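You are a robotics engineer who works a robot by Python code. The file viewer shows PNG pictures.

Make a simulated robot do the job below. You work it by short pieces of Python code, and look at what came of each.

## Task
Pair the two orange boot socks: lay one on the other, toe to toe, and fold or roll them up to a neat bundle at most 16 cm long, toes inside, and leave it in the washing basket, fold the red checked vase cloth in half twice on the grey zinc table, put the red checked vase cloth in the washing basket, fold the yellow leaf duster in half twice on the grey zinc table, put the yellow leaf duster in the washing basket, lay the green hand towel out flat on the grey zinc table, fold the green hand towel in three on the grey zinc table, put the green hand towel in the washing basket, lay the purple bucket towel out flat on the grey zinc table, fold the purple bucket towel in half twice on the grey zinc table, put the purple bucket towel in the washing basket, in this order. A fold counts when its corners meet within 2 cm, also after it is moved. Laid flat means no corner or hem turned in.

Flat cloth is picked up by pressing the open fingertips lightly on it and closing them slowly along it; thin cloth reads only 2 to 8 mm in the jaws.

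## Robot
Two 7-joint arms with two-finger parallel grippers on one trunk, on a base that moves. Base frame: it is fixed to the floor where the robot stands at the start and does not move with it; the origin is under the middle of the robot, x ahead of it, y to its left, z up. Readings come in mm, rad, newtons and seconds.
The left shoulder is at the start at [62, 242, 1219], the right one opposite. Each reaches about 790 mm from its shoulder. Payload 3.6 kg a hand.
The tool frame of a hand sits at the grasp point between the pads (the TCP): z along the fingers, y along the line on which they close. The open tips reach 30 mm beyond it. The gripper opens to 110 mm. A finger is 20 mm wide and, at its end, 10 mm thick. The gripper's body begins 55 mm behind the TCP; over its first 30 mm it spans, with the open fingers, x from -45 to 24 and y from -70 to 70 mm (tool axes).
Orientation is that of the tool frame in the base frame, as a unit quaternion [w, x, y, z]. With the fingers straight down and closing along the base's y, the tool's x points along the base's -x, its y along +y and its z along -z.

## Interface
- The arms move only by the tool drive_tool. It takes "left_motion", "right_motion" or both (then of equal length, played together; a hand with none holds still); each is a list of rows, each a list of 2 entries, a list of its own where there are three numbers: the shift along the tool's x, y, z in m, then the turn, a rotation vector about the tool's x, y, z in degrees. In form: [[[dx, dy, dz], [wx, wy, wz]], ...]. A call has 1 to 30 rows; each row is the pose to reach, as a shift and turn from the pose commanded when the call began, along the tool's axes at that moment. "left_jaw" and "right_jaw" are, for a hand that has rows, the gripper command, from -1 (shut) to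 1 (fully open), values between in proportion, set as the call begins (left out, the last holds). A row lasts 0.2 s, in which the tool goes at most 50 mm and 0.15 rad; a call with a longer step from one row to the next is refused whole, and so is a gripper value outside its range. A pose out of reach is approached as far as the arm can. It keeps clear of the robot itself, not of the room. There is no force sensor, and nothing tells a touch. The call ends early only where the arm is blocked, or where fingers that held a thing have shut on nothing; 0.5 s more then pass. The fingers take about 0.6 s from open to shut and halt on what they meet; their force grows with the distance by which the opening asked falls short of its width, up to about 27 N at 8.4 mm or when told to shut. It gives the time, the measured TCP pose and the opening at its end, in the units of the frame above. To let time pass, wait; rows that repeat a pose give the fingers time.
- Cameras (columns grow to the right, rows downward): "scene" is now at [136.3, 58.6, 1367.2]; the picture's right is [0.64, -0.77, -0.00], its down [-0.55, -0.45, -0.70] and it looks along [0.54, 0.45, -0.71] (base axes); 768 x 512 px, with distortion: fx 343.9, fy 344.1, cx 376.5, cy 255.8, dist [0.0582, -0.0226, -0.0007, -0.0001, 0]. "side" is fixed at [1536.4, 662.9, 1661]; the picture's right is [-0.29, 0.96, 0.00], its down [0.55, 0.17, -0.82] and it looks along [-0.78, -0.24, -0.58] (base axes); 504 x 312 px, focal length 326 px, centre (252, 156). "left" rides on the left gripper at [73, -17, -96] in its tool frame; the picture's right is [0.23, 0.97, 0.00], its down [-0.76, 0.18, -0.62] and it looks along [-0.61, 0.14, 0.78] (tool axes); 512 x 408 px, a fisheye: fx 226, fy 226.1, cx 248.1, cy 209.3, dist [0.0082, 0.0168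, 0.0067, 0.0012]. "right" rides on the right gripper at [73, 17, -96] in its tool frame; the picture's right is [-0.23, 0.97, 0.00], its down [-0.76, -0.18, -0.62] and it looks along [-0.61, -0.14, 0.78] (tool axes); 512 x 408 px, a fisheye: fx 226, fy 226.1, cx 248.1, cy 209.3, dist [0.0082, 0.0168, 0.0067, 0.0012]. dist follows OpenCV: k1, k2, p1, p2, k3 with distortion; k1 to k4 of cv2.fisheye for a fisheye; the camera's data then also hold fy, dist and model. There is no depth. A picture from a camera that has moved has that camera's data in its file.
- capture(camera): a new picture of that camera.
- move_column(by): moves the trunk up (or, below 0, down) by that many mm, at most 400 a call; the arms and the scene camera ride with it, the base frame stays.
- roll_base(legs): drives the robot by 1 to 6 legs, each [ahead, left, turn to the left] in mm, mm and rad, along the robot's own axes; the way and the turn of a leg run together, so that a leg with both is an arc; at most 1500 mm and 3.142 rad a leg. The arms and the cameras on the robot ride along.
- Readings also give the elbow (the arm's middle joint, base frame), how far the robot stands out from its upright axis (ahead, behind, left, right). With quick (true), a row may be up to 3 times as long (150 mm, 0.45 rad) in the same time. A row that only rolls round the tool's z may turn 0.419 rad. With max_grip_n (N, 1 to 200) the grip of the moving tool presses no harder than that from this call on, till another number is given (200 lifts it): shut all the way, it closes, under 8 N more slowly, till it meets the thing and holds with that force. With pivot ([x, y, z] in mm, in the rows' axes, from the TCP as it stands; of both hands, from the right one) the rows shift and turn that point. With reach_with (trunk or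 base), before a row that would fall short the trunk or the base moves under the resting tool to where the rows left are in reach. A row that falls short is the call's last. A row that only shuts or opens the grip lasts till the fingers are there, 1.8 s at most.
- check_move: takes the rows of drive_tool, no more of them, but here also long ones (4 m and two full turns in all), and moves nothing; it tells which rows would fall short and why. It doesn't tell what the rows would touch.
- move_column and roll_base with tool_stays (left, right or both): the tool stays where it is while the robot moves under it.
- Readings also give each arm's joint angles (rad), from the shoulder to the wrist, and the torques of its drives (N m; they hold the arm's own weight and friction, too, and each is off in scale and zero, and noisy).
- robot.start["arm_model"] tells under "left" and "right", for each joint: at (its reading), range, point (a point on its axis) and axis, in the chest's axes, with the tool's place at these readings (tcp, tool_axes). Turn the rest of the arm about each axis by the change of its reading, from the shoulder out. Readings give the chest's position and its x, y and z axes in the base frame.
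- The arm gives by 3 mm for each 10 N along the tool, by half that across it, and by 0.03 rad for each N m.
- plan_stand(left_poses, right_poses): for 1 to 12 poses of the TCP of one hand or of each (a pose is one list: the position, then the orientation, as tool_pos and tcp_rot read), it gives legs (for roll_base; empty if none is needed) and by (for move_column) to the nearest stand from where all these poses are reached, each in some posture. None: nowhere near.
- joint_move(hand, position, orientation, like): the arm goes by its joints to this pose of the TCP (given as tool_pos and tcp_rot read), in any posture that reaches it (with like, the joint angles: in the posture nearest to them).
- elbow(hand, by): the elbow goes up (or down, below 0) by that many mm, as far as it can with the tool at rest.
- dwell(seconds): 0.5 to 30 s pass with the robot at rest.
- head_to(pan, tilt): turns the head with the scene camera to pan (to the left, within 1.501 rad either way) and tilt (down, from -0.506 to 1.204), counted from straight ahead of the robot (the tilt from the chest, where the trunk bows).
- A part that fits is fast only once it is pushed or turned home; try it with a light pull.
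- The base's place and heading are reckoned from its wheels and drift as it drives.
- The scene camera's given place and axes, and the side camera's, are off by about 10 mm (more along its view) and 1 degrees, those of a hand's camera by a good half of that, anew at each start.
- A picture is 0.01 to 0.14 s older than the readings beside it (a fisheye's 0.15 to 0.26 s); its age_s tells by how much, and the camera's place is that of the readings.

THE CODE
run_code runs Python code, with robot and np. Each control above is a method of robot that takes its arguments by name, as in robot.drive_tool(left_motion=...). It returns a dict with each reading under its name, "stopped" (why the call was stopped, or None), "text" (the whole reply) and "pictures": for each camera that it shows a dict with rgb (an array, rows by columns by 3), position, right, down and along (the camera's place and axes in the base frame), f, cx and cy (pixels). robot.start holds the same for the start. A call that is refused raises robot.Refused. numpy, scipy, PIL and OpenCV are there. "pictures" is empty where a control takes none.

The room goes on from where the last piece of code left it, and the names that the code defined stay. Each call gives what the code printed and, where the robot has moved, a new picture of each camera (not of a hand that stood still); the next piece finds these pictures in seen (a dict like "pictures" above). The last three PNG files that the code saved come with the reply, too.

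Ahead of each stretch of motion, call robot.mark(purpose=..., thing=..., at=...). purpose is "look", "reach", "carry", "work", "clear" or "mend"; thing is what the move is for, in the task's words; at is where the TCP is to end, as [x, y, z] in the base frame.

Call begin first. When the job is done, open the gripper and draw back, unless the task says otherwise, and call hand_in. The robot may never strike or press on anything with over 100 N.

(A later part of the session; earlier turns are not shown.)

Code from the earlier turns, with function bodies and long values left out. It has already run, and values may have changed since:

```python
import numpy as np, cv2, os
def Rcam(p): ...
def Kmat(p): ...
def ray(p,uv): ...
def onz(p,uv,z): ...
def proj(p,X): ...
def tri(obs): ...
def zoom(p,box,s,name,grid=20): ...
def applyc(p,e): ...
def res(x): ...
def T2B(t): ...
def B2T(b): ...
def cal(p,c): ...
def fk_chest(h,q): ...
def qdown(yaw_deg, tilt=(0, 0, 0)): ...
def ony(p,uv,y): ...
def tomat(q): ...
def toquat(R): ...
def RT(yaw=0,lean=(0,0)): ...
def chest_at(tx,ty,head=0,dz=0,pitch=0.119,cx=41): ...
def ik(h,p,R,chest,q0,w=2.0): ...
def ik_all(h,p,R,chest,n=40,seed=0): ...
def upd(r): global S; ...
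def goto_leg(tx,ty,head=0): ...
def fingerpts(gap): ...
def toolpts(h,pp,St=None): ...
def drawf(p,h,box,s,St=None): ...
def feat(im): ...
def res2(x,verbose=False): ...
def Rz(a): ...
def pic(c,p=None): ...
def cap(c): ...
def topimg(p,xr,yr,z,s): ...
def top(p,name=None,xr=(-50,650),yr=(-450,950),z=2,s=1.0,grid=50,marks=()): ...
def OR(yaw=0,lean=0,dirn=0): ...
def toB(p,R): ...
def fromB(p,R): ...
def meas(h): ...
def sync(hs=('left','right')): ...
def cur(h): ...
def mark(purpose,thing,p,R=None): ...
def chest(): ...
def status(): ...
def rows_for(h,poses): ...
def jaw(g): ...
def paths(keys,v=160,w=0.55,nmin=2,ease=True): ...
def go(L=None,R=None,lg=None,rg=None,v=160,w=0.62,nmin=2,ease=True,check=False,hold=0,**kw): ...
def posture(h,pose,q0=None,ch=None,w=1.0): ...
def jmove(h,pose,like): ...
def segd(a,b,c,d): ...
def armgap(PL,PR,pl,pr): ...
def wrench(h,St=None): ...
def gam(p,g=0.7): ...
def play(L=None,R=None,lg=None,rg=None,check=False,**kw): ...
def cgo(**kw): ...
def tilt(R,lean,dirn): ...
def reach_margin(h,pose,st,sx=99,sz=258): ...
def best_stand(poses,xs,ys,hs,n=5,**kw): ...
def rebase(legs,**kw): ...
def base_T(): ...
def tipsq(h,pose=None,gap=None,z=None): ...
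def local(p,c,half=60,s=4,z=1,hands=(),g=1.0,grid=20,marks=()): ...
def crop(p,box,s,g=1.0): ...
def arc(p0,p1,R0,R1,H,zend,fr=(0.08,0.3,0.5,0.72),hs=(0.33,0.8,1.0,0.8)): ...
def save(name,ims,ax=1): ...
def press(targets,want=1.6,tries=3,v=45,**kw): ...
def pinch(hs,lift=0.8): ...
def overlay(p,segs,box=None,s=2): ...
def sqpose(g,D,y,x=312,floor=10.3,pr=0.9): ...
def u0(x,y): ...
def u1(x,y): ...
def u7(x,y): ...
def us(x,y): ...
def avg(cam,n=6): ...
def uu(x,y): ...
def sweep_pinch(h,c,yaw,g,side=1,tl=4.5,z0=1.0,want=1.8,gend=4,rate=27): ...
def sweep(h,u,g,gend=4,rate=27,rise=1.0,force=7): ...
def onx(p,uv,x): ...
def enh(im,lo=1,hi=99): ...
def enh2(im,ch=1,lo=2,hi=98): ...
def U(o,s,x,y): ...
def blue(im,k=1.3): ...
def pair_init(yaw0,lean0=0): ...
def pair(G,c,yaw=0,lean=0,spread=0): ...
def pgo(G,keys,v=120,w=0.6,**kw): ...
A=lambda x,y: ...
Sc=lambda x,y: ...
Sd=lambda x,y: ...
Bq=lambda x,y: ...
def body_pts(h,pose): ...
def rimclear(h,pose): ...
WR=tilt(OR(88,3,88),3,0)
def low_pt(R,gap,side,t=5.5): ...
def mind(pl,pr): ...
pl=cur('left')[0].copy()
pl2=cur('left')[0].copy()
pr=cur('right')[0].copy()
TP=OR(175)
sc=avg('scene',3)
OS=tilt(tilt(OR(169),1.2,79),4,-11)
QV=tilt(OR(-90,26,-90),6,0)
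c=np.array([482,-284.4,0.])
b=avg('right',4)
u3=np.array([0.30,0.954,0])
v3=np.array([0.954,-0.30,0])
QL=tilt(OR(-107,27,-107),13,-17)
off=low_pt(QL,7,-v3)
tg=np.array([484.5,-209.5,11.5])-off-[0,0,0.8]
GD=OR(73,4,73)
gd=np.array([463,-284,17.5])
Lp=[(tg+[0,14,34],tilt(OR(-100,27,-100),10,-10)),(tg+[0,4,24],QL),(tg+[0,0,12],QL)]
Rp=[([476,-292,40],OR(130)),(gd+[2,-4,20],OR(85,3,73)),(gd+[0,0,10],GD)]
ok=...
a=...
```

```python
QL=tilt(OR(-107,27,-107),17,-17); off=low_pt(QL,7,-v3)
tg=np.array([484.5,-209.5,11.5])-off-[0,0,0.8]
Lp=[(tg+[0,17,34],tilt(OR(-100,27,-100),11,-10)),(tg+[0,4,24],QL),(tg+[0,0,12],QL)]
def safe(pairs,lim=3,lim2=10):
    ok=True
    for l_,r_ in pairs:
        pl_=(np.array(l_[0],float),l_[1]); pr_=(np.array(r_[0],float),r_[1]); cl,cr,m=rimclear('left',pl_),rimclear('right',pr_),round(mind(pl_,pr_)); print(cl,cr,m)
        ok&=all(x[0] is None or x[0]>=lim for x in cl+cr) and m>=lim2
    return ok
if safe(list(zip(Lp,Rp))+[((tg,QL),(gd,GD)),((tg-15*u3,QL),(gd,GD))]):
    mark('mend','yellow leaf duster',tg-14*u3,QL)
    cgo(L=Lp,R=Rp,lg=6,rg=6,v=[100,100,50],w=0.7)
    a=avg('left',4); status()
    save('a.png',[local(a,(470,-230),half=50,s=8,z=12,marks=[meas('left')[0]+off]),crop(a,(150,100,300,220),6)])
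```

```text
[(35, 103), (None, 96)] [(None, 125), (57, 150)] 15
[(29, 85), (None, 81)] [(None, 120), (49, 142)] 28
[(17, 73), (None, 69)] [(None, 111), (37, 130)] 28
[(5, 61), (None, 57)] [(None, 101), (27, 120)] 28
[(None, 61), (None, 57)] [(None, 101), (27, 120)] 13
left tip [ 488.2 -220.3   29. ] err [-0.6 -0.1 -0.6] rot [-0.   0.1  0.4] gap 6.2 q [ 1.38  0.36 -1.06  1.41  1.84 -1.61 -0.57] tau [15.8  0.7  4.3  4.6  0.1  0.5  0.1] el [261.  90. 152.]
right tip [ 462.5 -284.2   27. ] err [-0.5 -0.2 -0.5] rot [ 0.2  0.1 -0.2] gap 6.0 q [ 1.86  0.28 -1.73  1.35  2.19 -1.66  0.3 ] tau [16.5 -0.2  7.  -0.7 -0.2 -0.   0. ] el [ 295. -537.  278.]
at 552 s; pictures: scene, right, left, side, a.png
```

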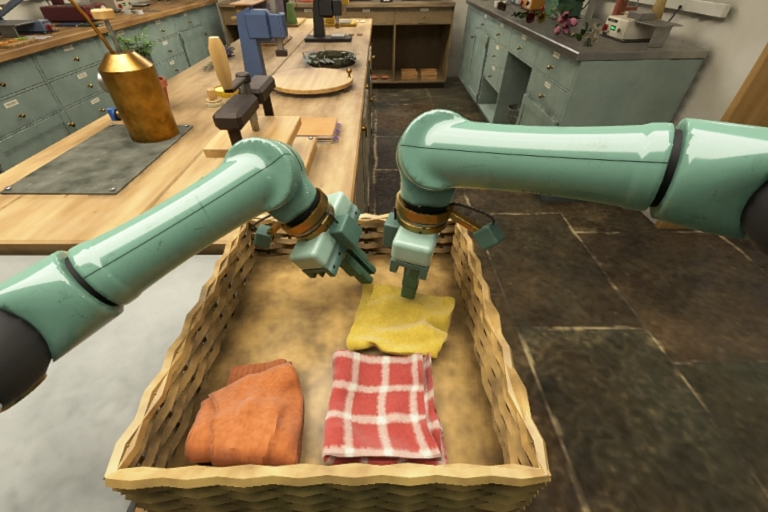

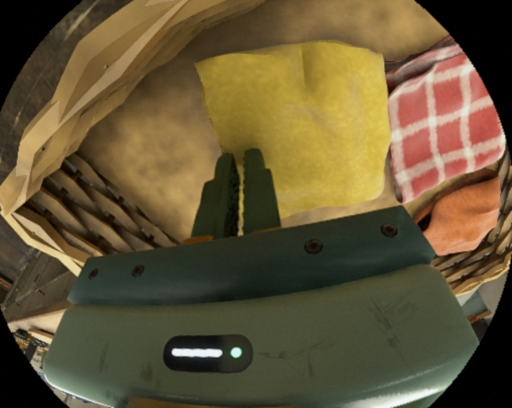

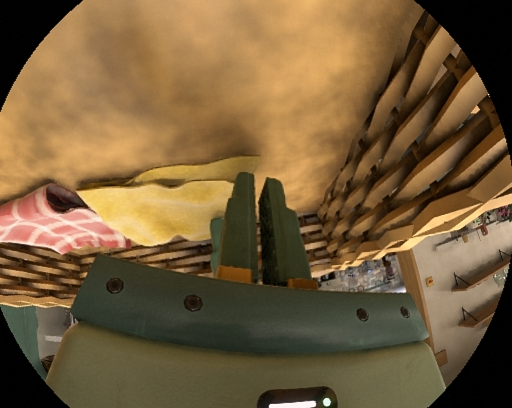

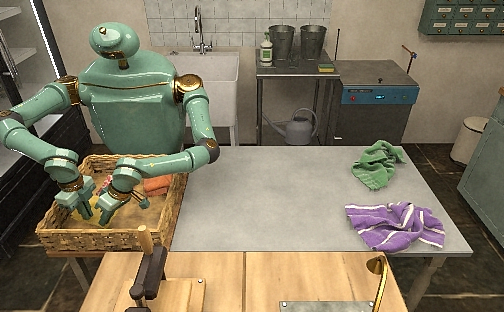

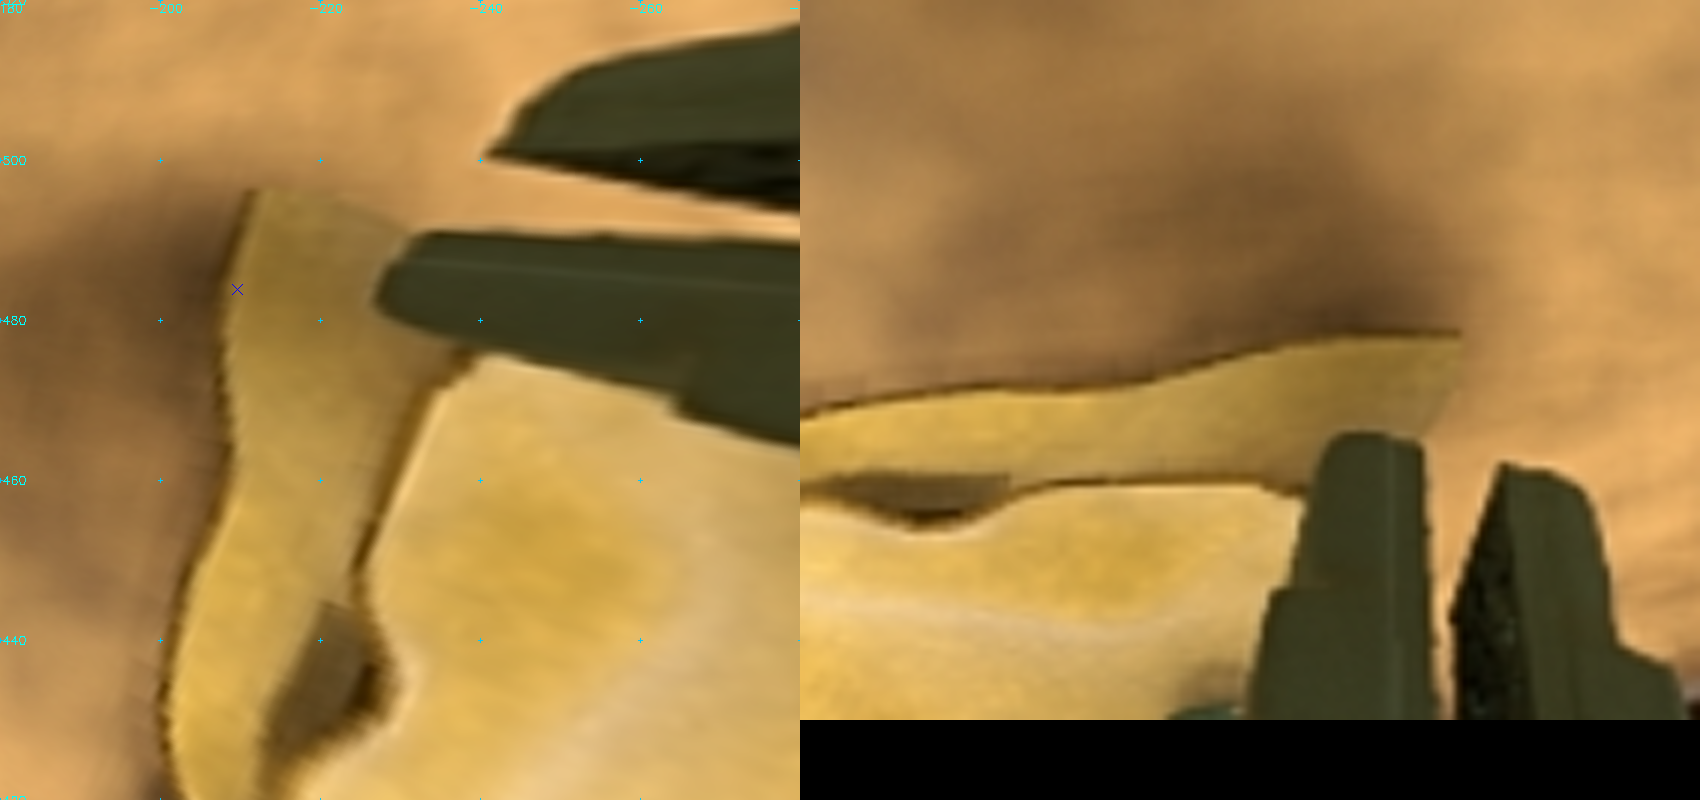

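```python
t2=tg-5*u3
sync(['right']); go(R=[(gd,GD)],v=40)
press({'left':(t2[:2],t2[2]-1.8,QL)},want=0.9,tries=3)
a0=avg('left',2); s0=avg('scene',3)
pl=cur('left')[0].copy()
go(L=[(pl-14*u3-2*v3,QL)],v=20)
a=avg('left',3); sc=avg('scene',3); status()
save('a.png',[local(a0,(470,-230),half=50,s=8,z=12),local(a,(470,-230),half=50,s=8,z=12)])
save('b.png',[top(s0,xr=(330,530),yr=(-380,-180),z=14,s=4,grid=20),top(sc,xr=(330,530),yr=(-380,-180),z=14,s=4,grid=20)])
save('c.png',[crop(gam(a,0.8),(100,120,300,220),7)])
```

```text
z {'left': 15.9} give {'left': 1.6}
left tip [ 481.8 -237.4   17.6] err [0.6 0.3 1.7] rot [ 0.1  0.  -0. ] gap 6.0 q [ 1.36  0.32 -1.08  1.41  1.8  -1.58 -0.57] tau [14.1 -0.3  3.3  4.2  0.1  0.3  0.2] el [261.  80. 146.]
right tip [ 463.5 -284.    17.3] err [ 0.5 -0.  -0.2] rot [ 0.  -0.   0.2] gap 6.0 q [ 1.84  0.28 -1.73  1.34  2.17 -1.64  0.28] tau [16.4  0.   7.4 -1.  -0.2  0.1  0. ] el [ 295. -536.  272.]
at 555 s; pictures: scene, right, left, side, a.png, b.png, c.png
```

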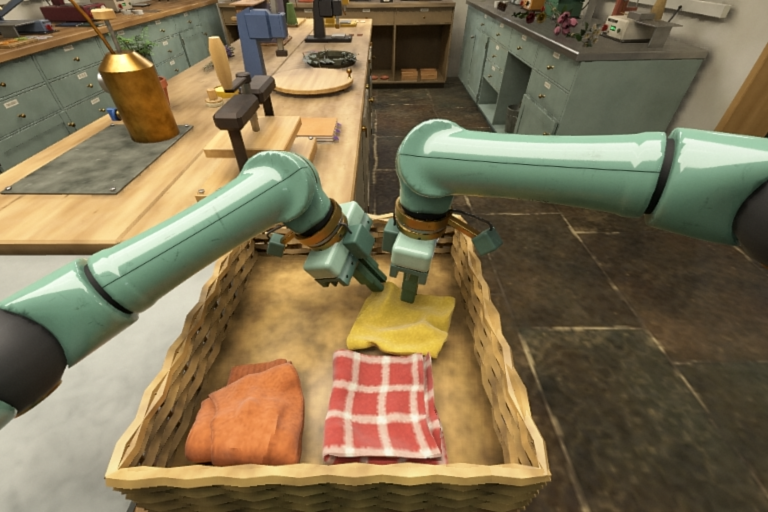

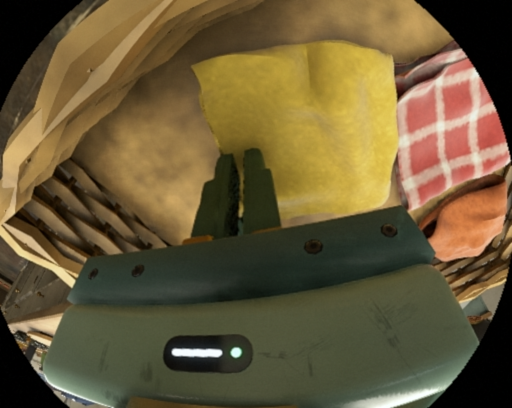

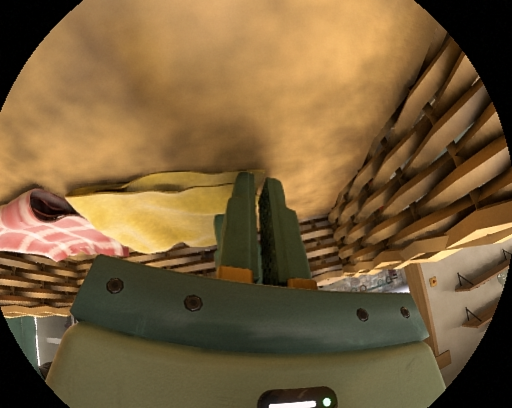

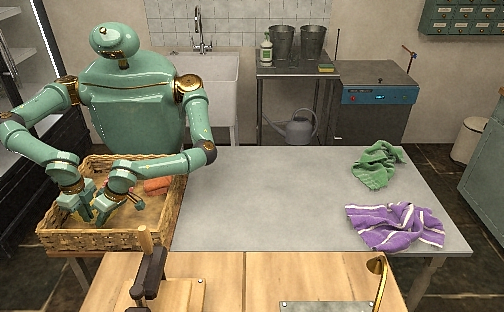

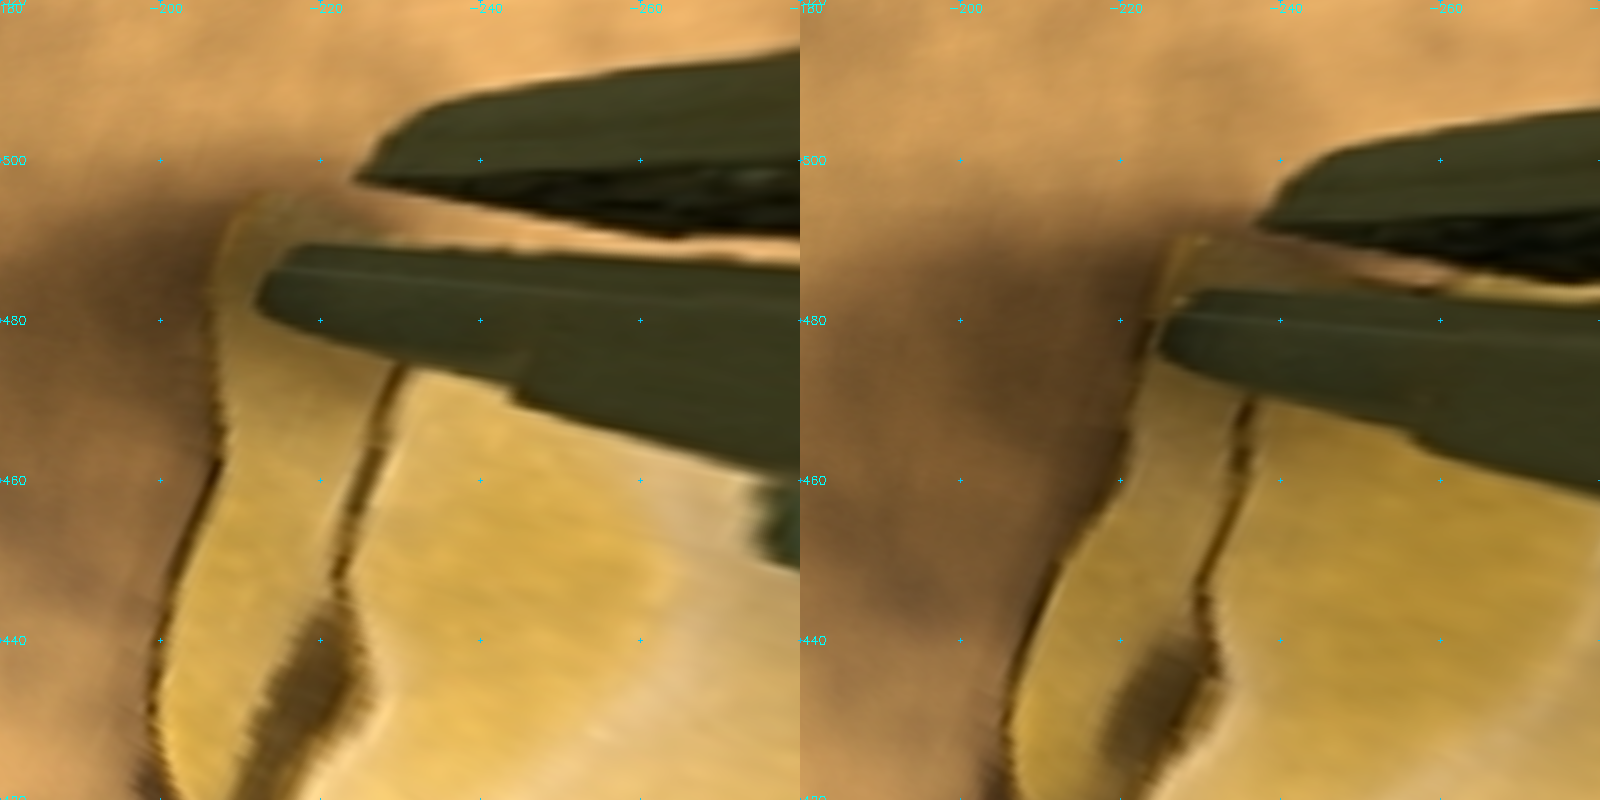

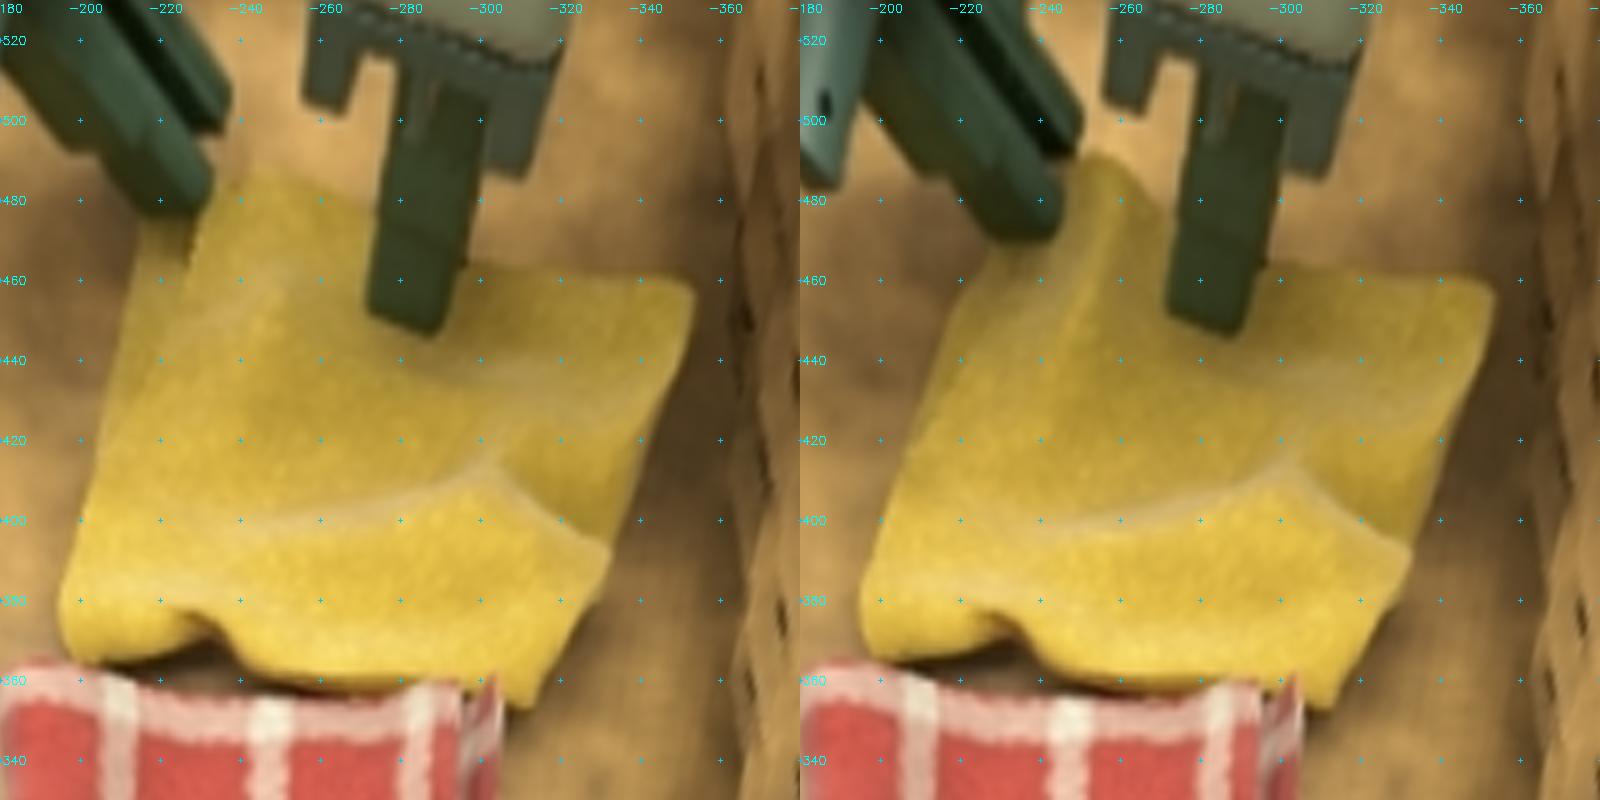

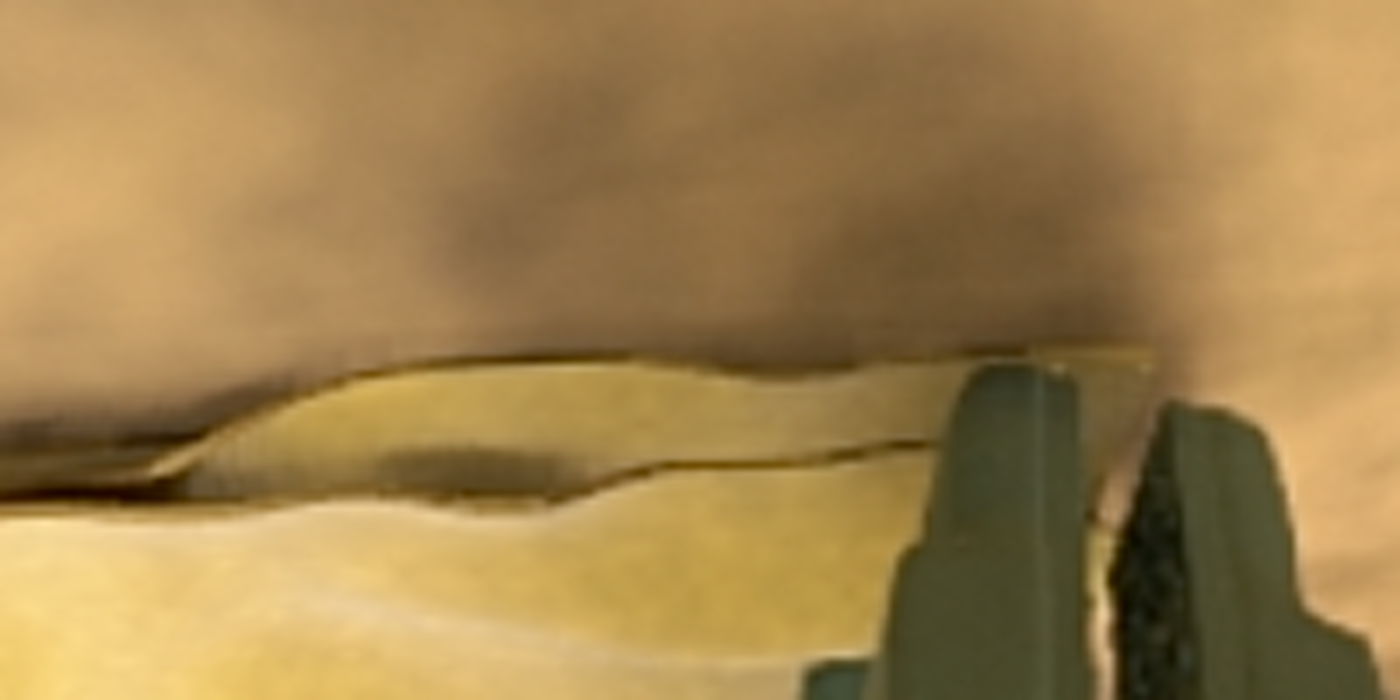

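```python
status()
import inspect
```

```text
left tip [ 481.8 -237.4   17.6] err [0.6 0.3 1.7] rot [ 0.1  0.  -0. ] gap 6.0 q [ 1.36  0.32 -1.08  1.41  1.8  -1.58 -0.57] tau [14.1 -0.3  3.3  4.2  0.1  0.3  0.2] el [261.  80. 146.]
right tip [ 463.5 -284.    17.3] err [ 0.5 -0.  -0.2] rot [ 0.  -0.   0.2] gap 6.0 q [ 1.84  0.28 -1.73  1.34  2.17 -1.64  0.28] tau [16.4  0.   7.4 -1.  -0.2  0.1  0. ] el [ 295. -536.  272.]
at 555 s; pictures: none, as the robot has not moved
```

```python
pl=avg('left',4); pr=avg('right',4); ps=avg('scene',4)
print(pl.keys())
```

```text
dict_keys(['position', 'right', 'down', 'along', 'f', 'cx', 'cy', 'fy', 'dist', 'model', 'age_s', 'rgb', 'cam'])
at 555 s; pictures: none, as the robot has not moved
```

```python
save('a.png',[crop(pl,(0,0,512,408),2),crop(pr,(0,0,512,408),2)])
save('b.png',[ps['rgb']])
save('c.png',[local(pl,(450,-260),half=100,s=4,z=14),local(pr,(450,-260),half=100,s=4,z=14)])
```

```text
at 555 s; pictures: b.png, c.png
```

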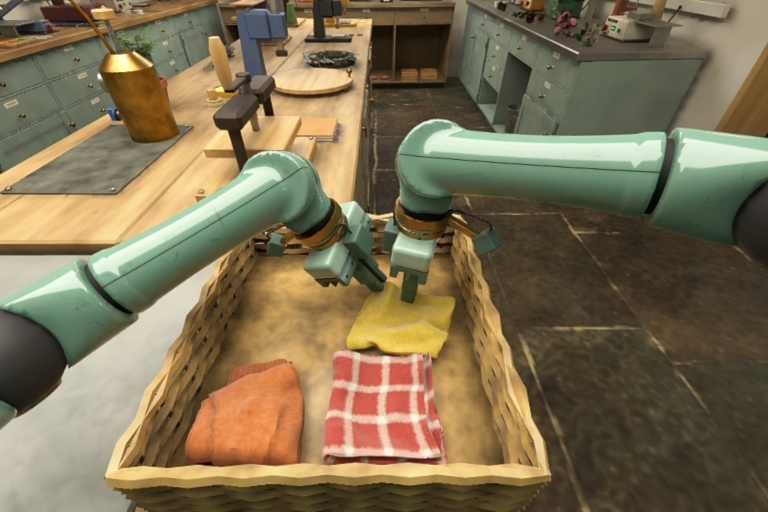

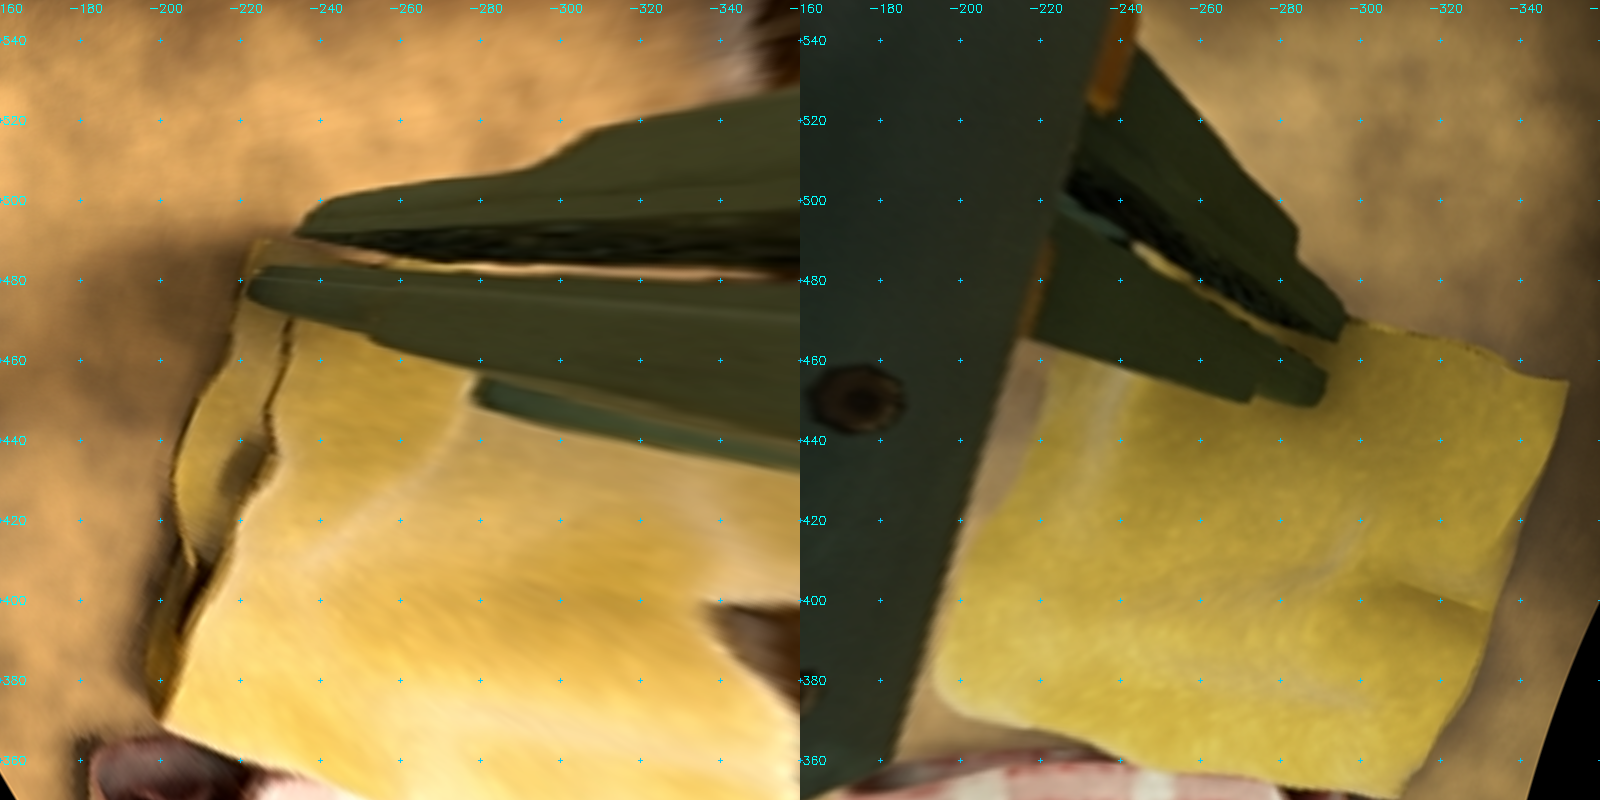

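```python
save('a.png',[crop(pl,(100,80,420,330),3)])
save('b.png',[crop(pr,(80,60,440,340),3)])
save('c.png',[crop(ps,(320,240,480,380),6)])
```

```text
at 555 s; pictures: a.png, b.png, c.png
```

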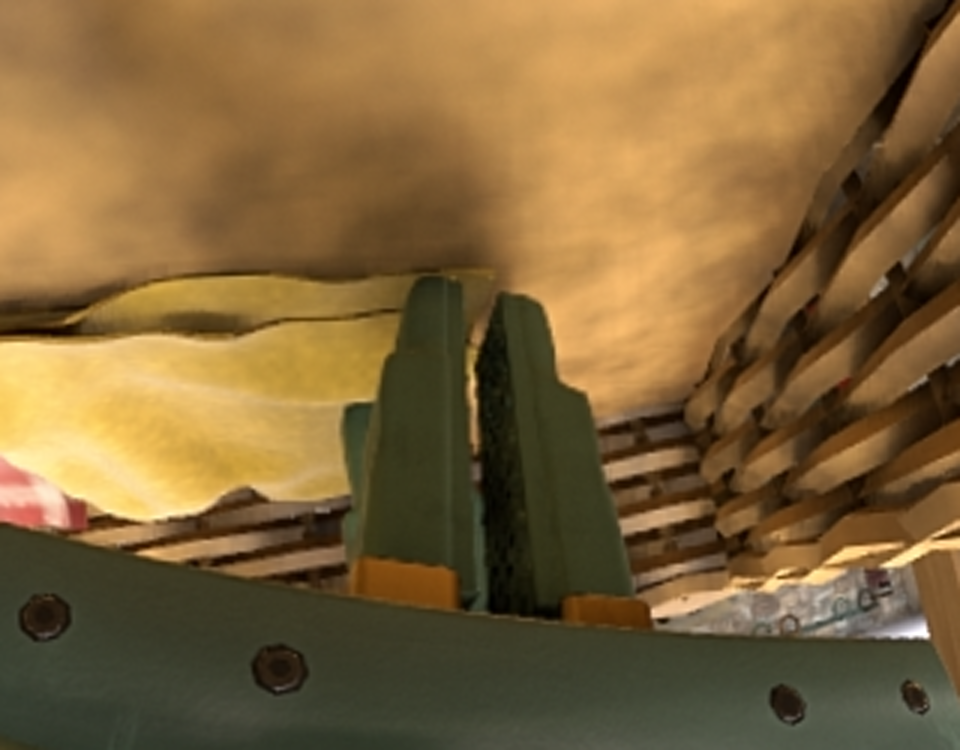

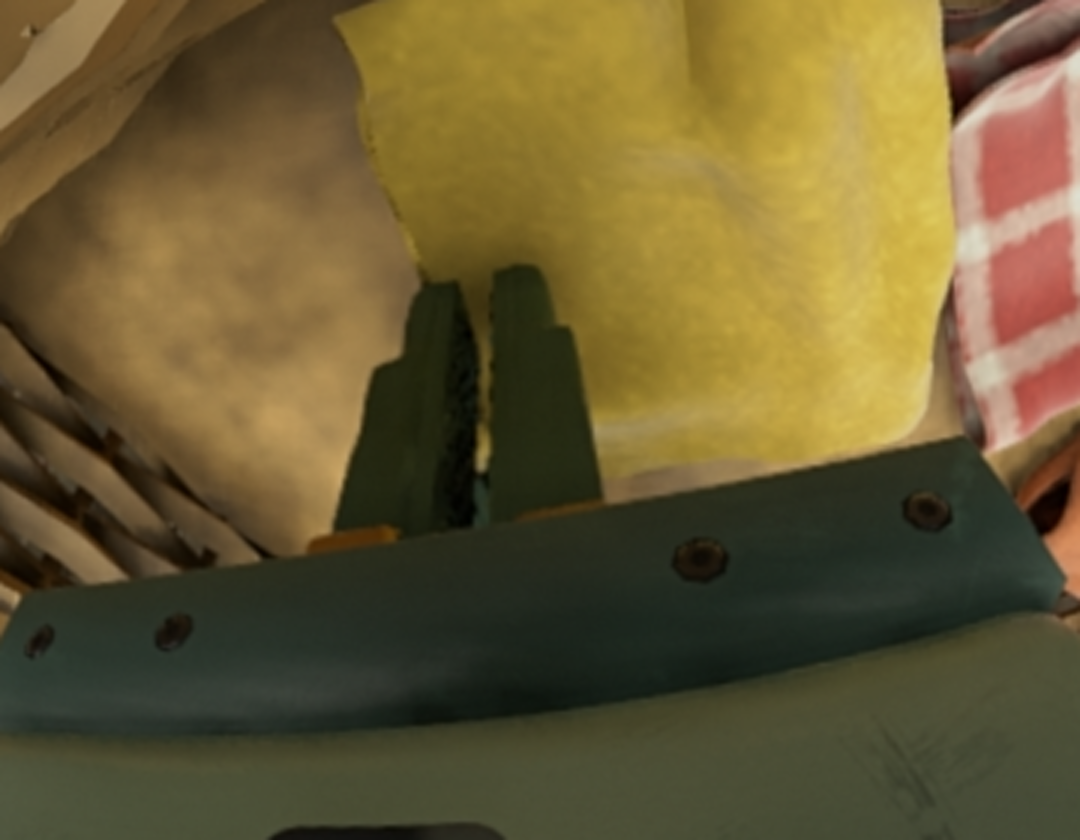

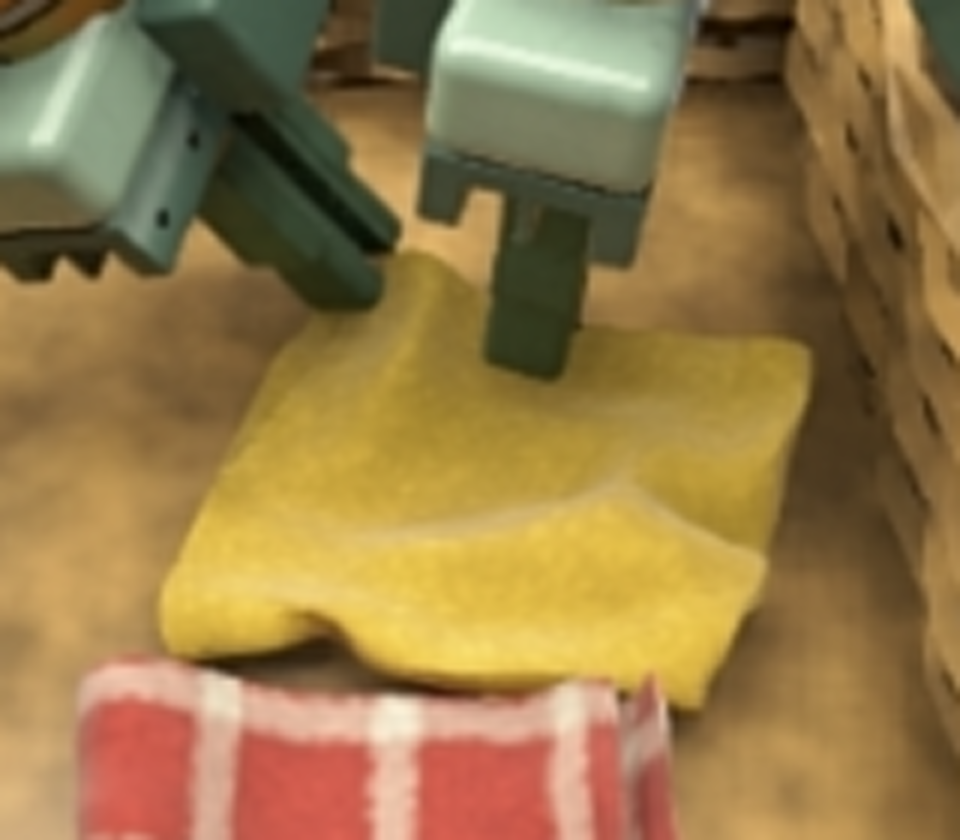

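```python
save('a.png',[crop(pr,(150,0,450,240),4)])
print(tri([(ps,U((320,240),6,765,555)),(pl,U((100,80),3,245,487))]))
print(tri([(ps,U((320,240),6,805,345)),(pr,U((80,60),3,336,18))]))
print(tri([(ps,U((320,240),6,622,482)),(pr,U((80,60),3,720,170))]))
print(np.round(ps['position']),np.round(pl['position']),np.round(pr['position']))
```

```text
(array([ 396.56226263, -334.46821818,   13.13373477]), [2.494801710348157, 2.4948017103481663])
(array([ 452.91916054, -351.35469869,   19.44871891]), [0.2596549059858677, 0.25965490598596397])
(array([ 406.42310347, -298.44475587,   25.67284093]), [2.519635338593448, 2.51963533859352])
[  99. -240.  403.] [ 478. -111.   80.] [ 424. -350.  140.]
at 555 s; pictures: a.png
```

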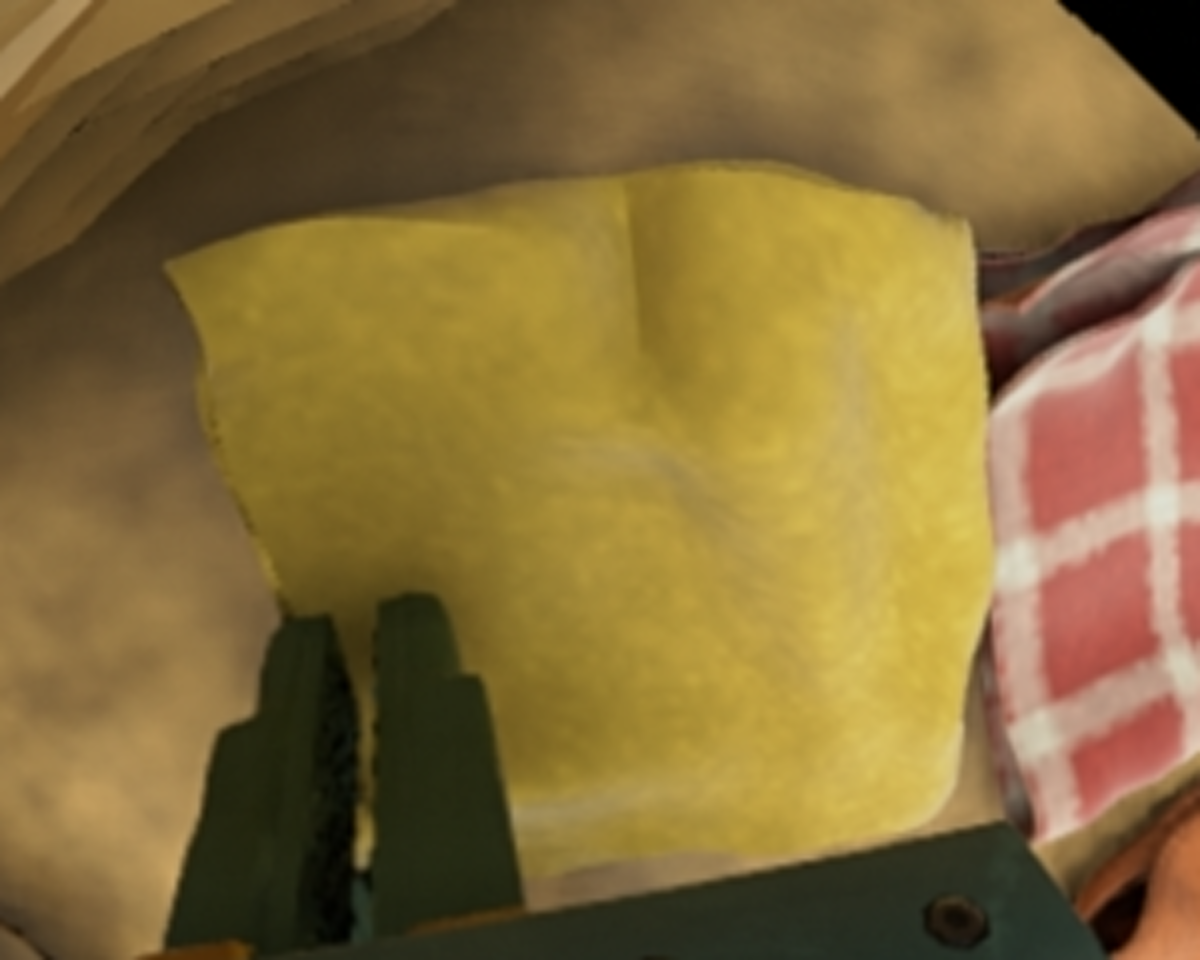

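```python
u3=np.array([0.30,0.954,0]); v3=np.array([0.954,-0.30,0])
RR=OR(73,0,73)
L=[((482,-235,30),QL),((480,-222,48),QL)]
R=[((463,-288,34),OR(73,4,73)),((452,-338,42),RR)]
print(safe(list(zip(L,R))), safe([(L[1],((450,-345,12),RR))]))
if safe(list(zip(L,R))):
    mark('mend','yellow leaf duster',(452,-338,42),RR)
    cgo(L=L,R=R,rg=30,v=70)
    pl=avg('left',4); pr=avg('right',4); ps=avg('scene',4)
    save('a.png',[crop(pl,(100,80,420,330),3)])
    save('b.png',[crop(pr,(80,60,440,340),3)])
    save('c.png',[crop(ps,(320,240,480,380),6)])
```

```text
[(None, 73), (None, 69)] [(None, 117), (44, 137)] 16
[(None, 91), (None, 87)] [(34, 127), (59, 152)] 73
[(None, 91), (None, 87)] [(4, 97), (None, 122)] 80
True True
[(None, 73), (None, 69)] [(None, 117), (44, 137)] 16
[(None, 91), (None, 87)] [(34, 127), (59, 152)] 73
at 556 s; pictures: scene, right, left, side, a.png, b.png, c.png
```

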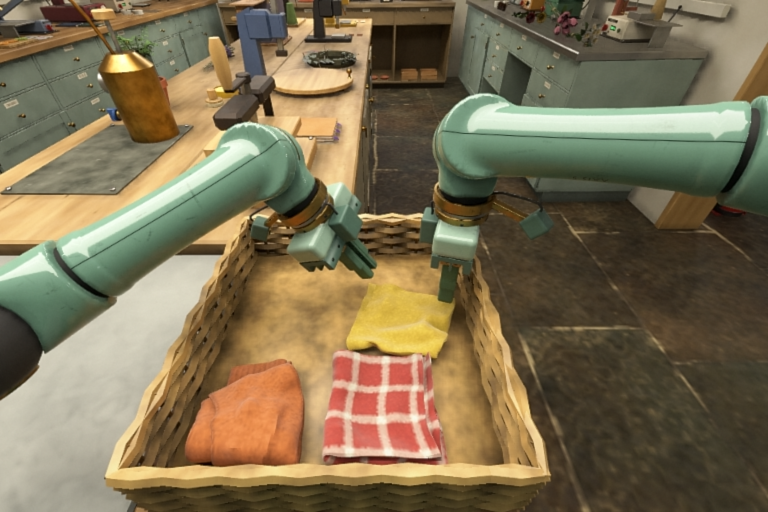

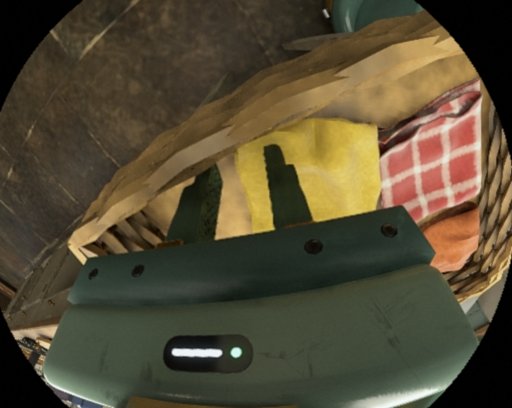

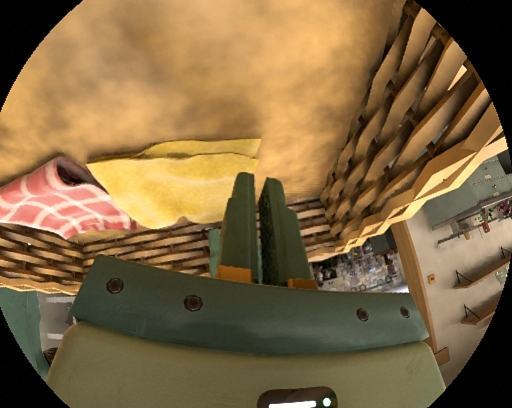

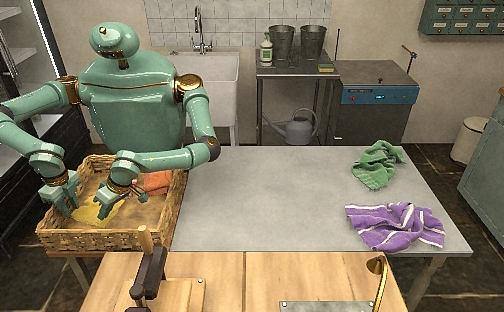

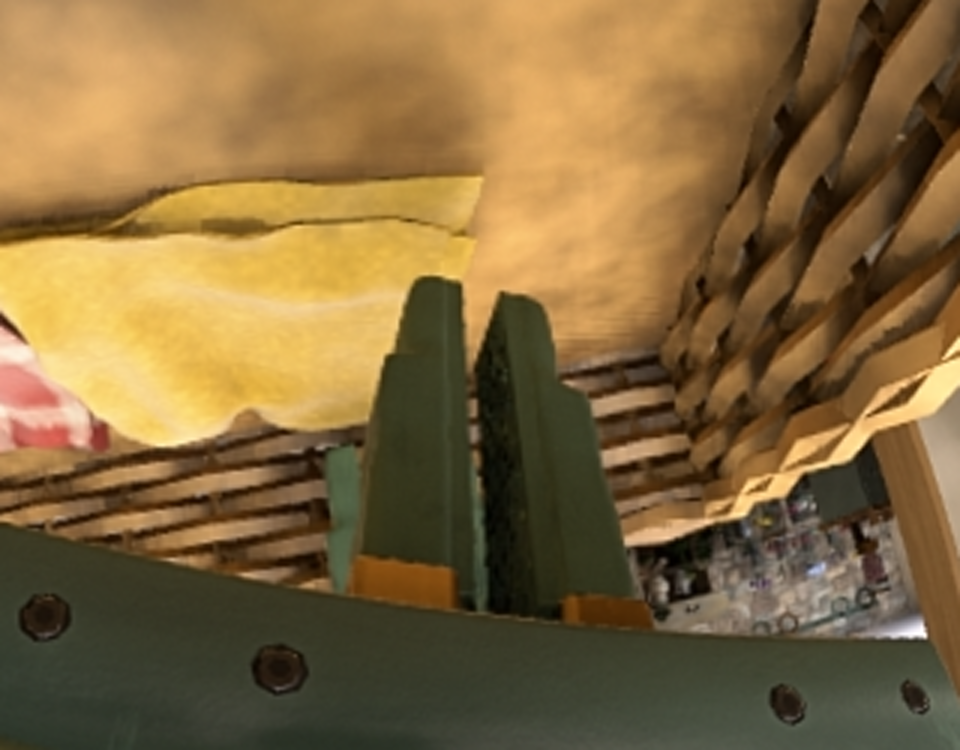

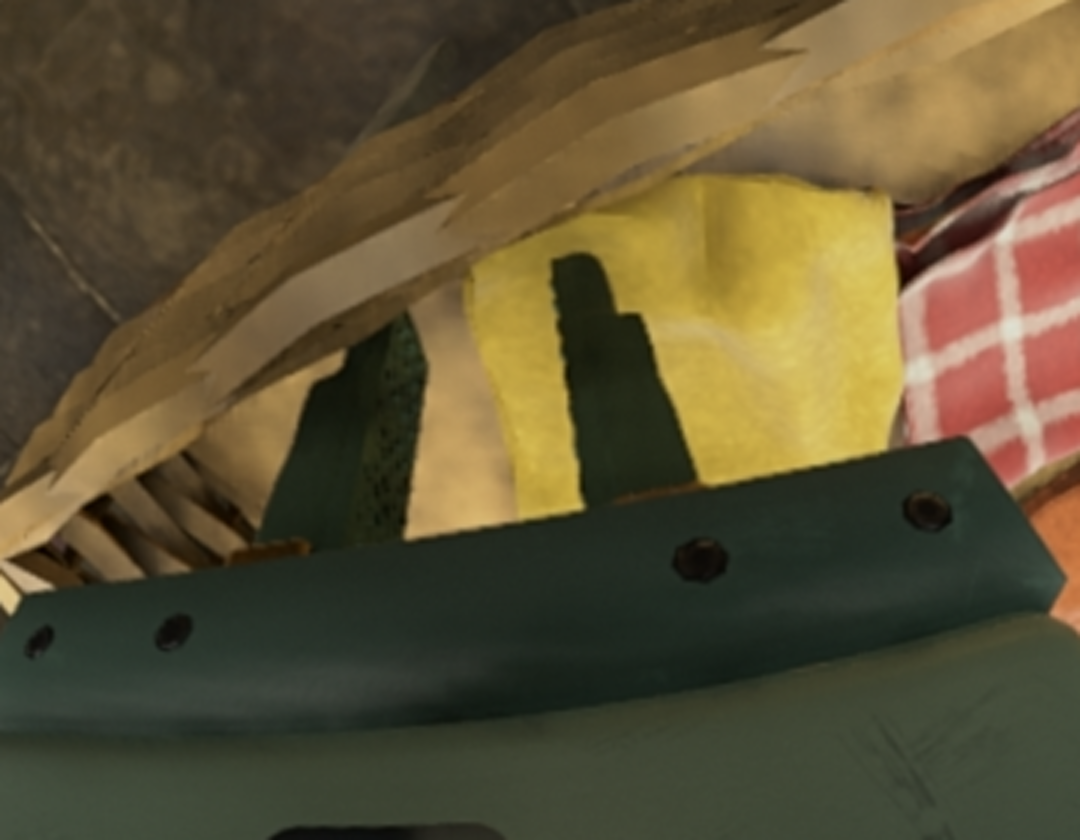

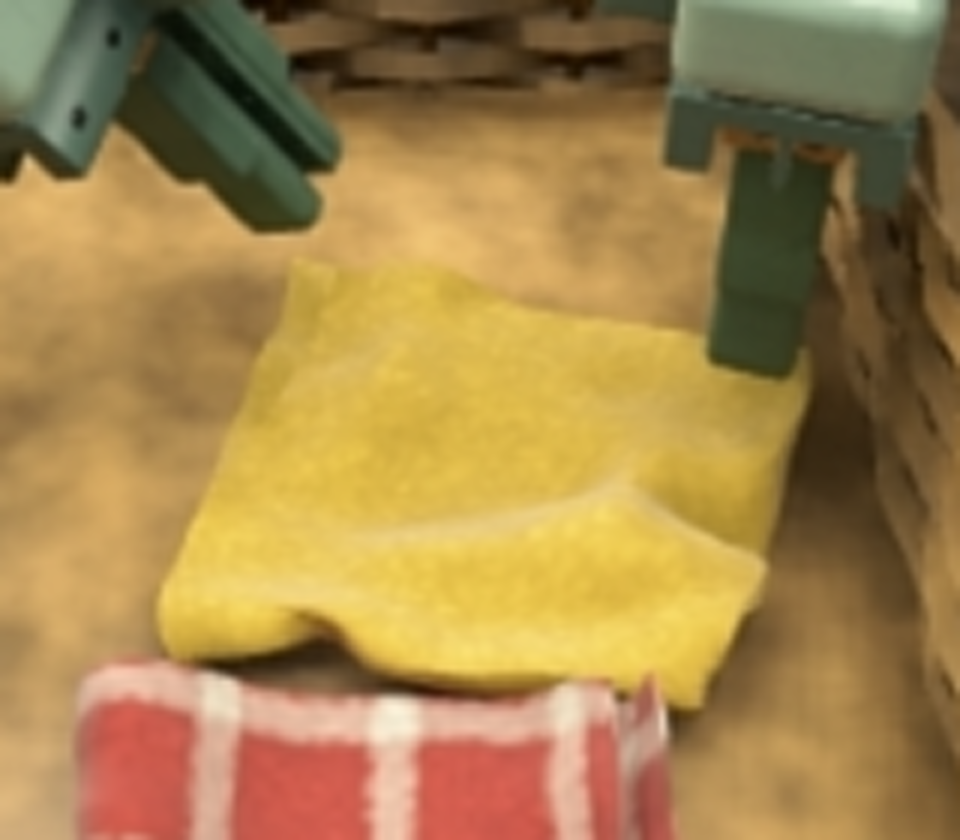

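```python
pl=avg('left',8); ps=avg('scene',8)
save('a.png',[crop(pl,(200,125,280,185),12)])
save('b.png',[crop(ps,(355,272,415,312),16)])
print(tri([(ps,U((320,240),6,293,258)),(pl,U((100,80),3,483,177))]))
for nm,uv,z in [('C2',(483,177),12.5),('Ci',(477,238),15),('Co',(455,236),16)]:
    print(nm,onz(pl,U((100,80),3,*uv),z).round(1))
save('c.png',[local(pl,(460,-230),half=60,s=7,z=14)])
```

```text
(array([ 492.86077811, -222.30338886,   10.73034219]), [0.3281312476148366, 0.3281312476149408])
C2 [[ 492.8 -220.5   12.5]]
Ci [[ 490.  -241.7   15. ]]
Co [[ 484.4 -237.3   16. ]]
at 556 s; pictures: a.png, b.png, c.png
```

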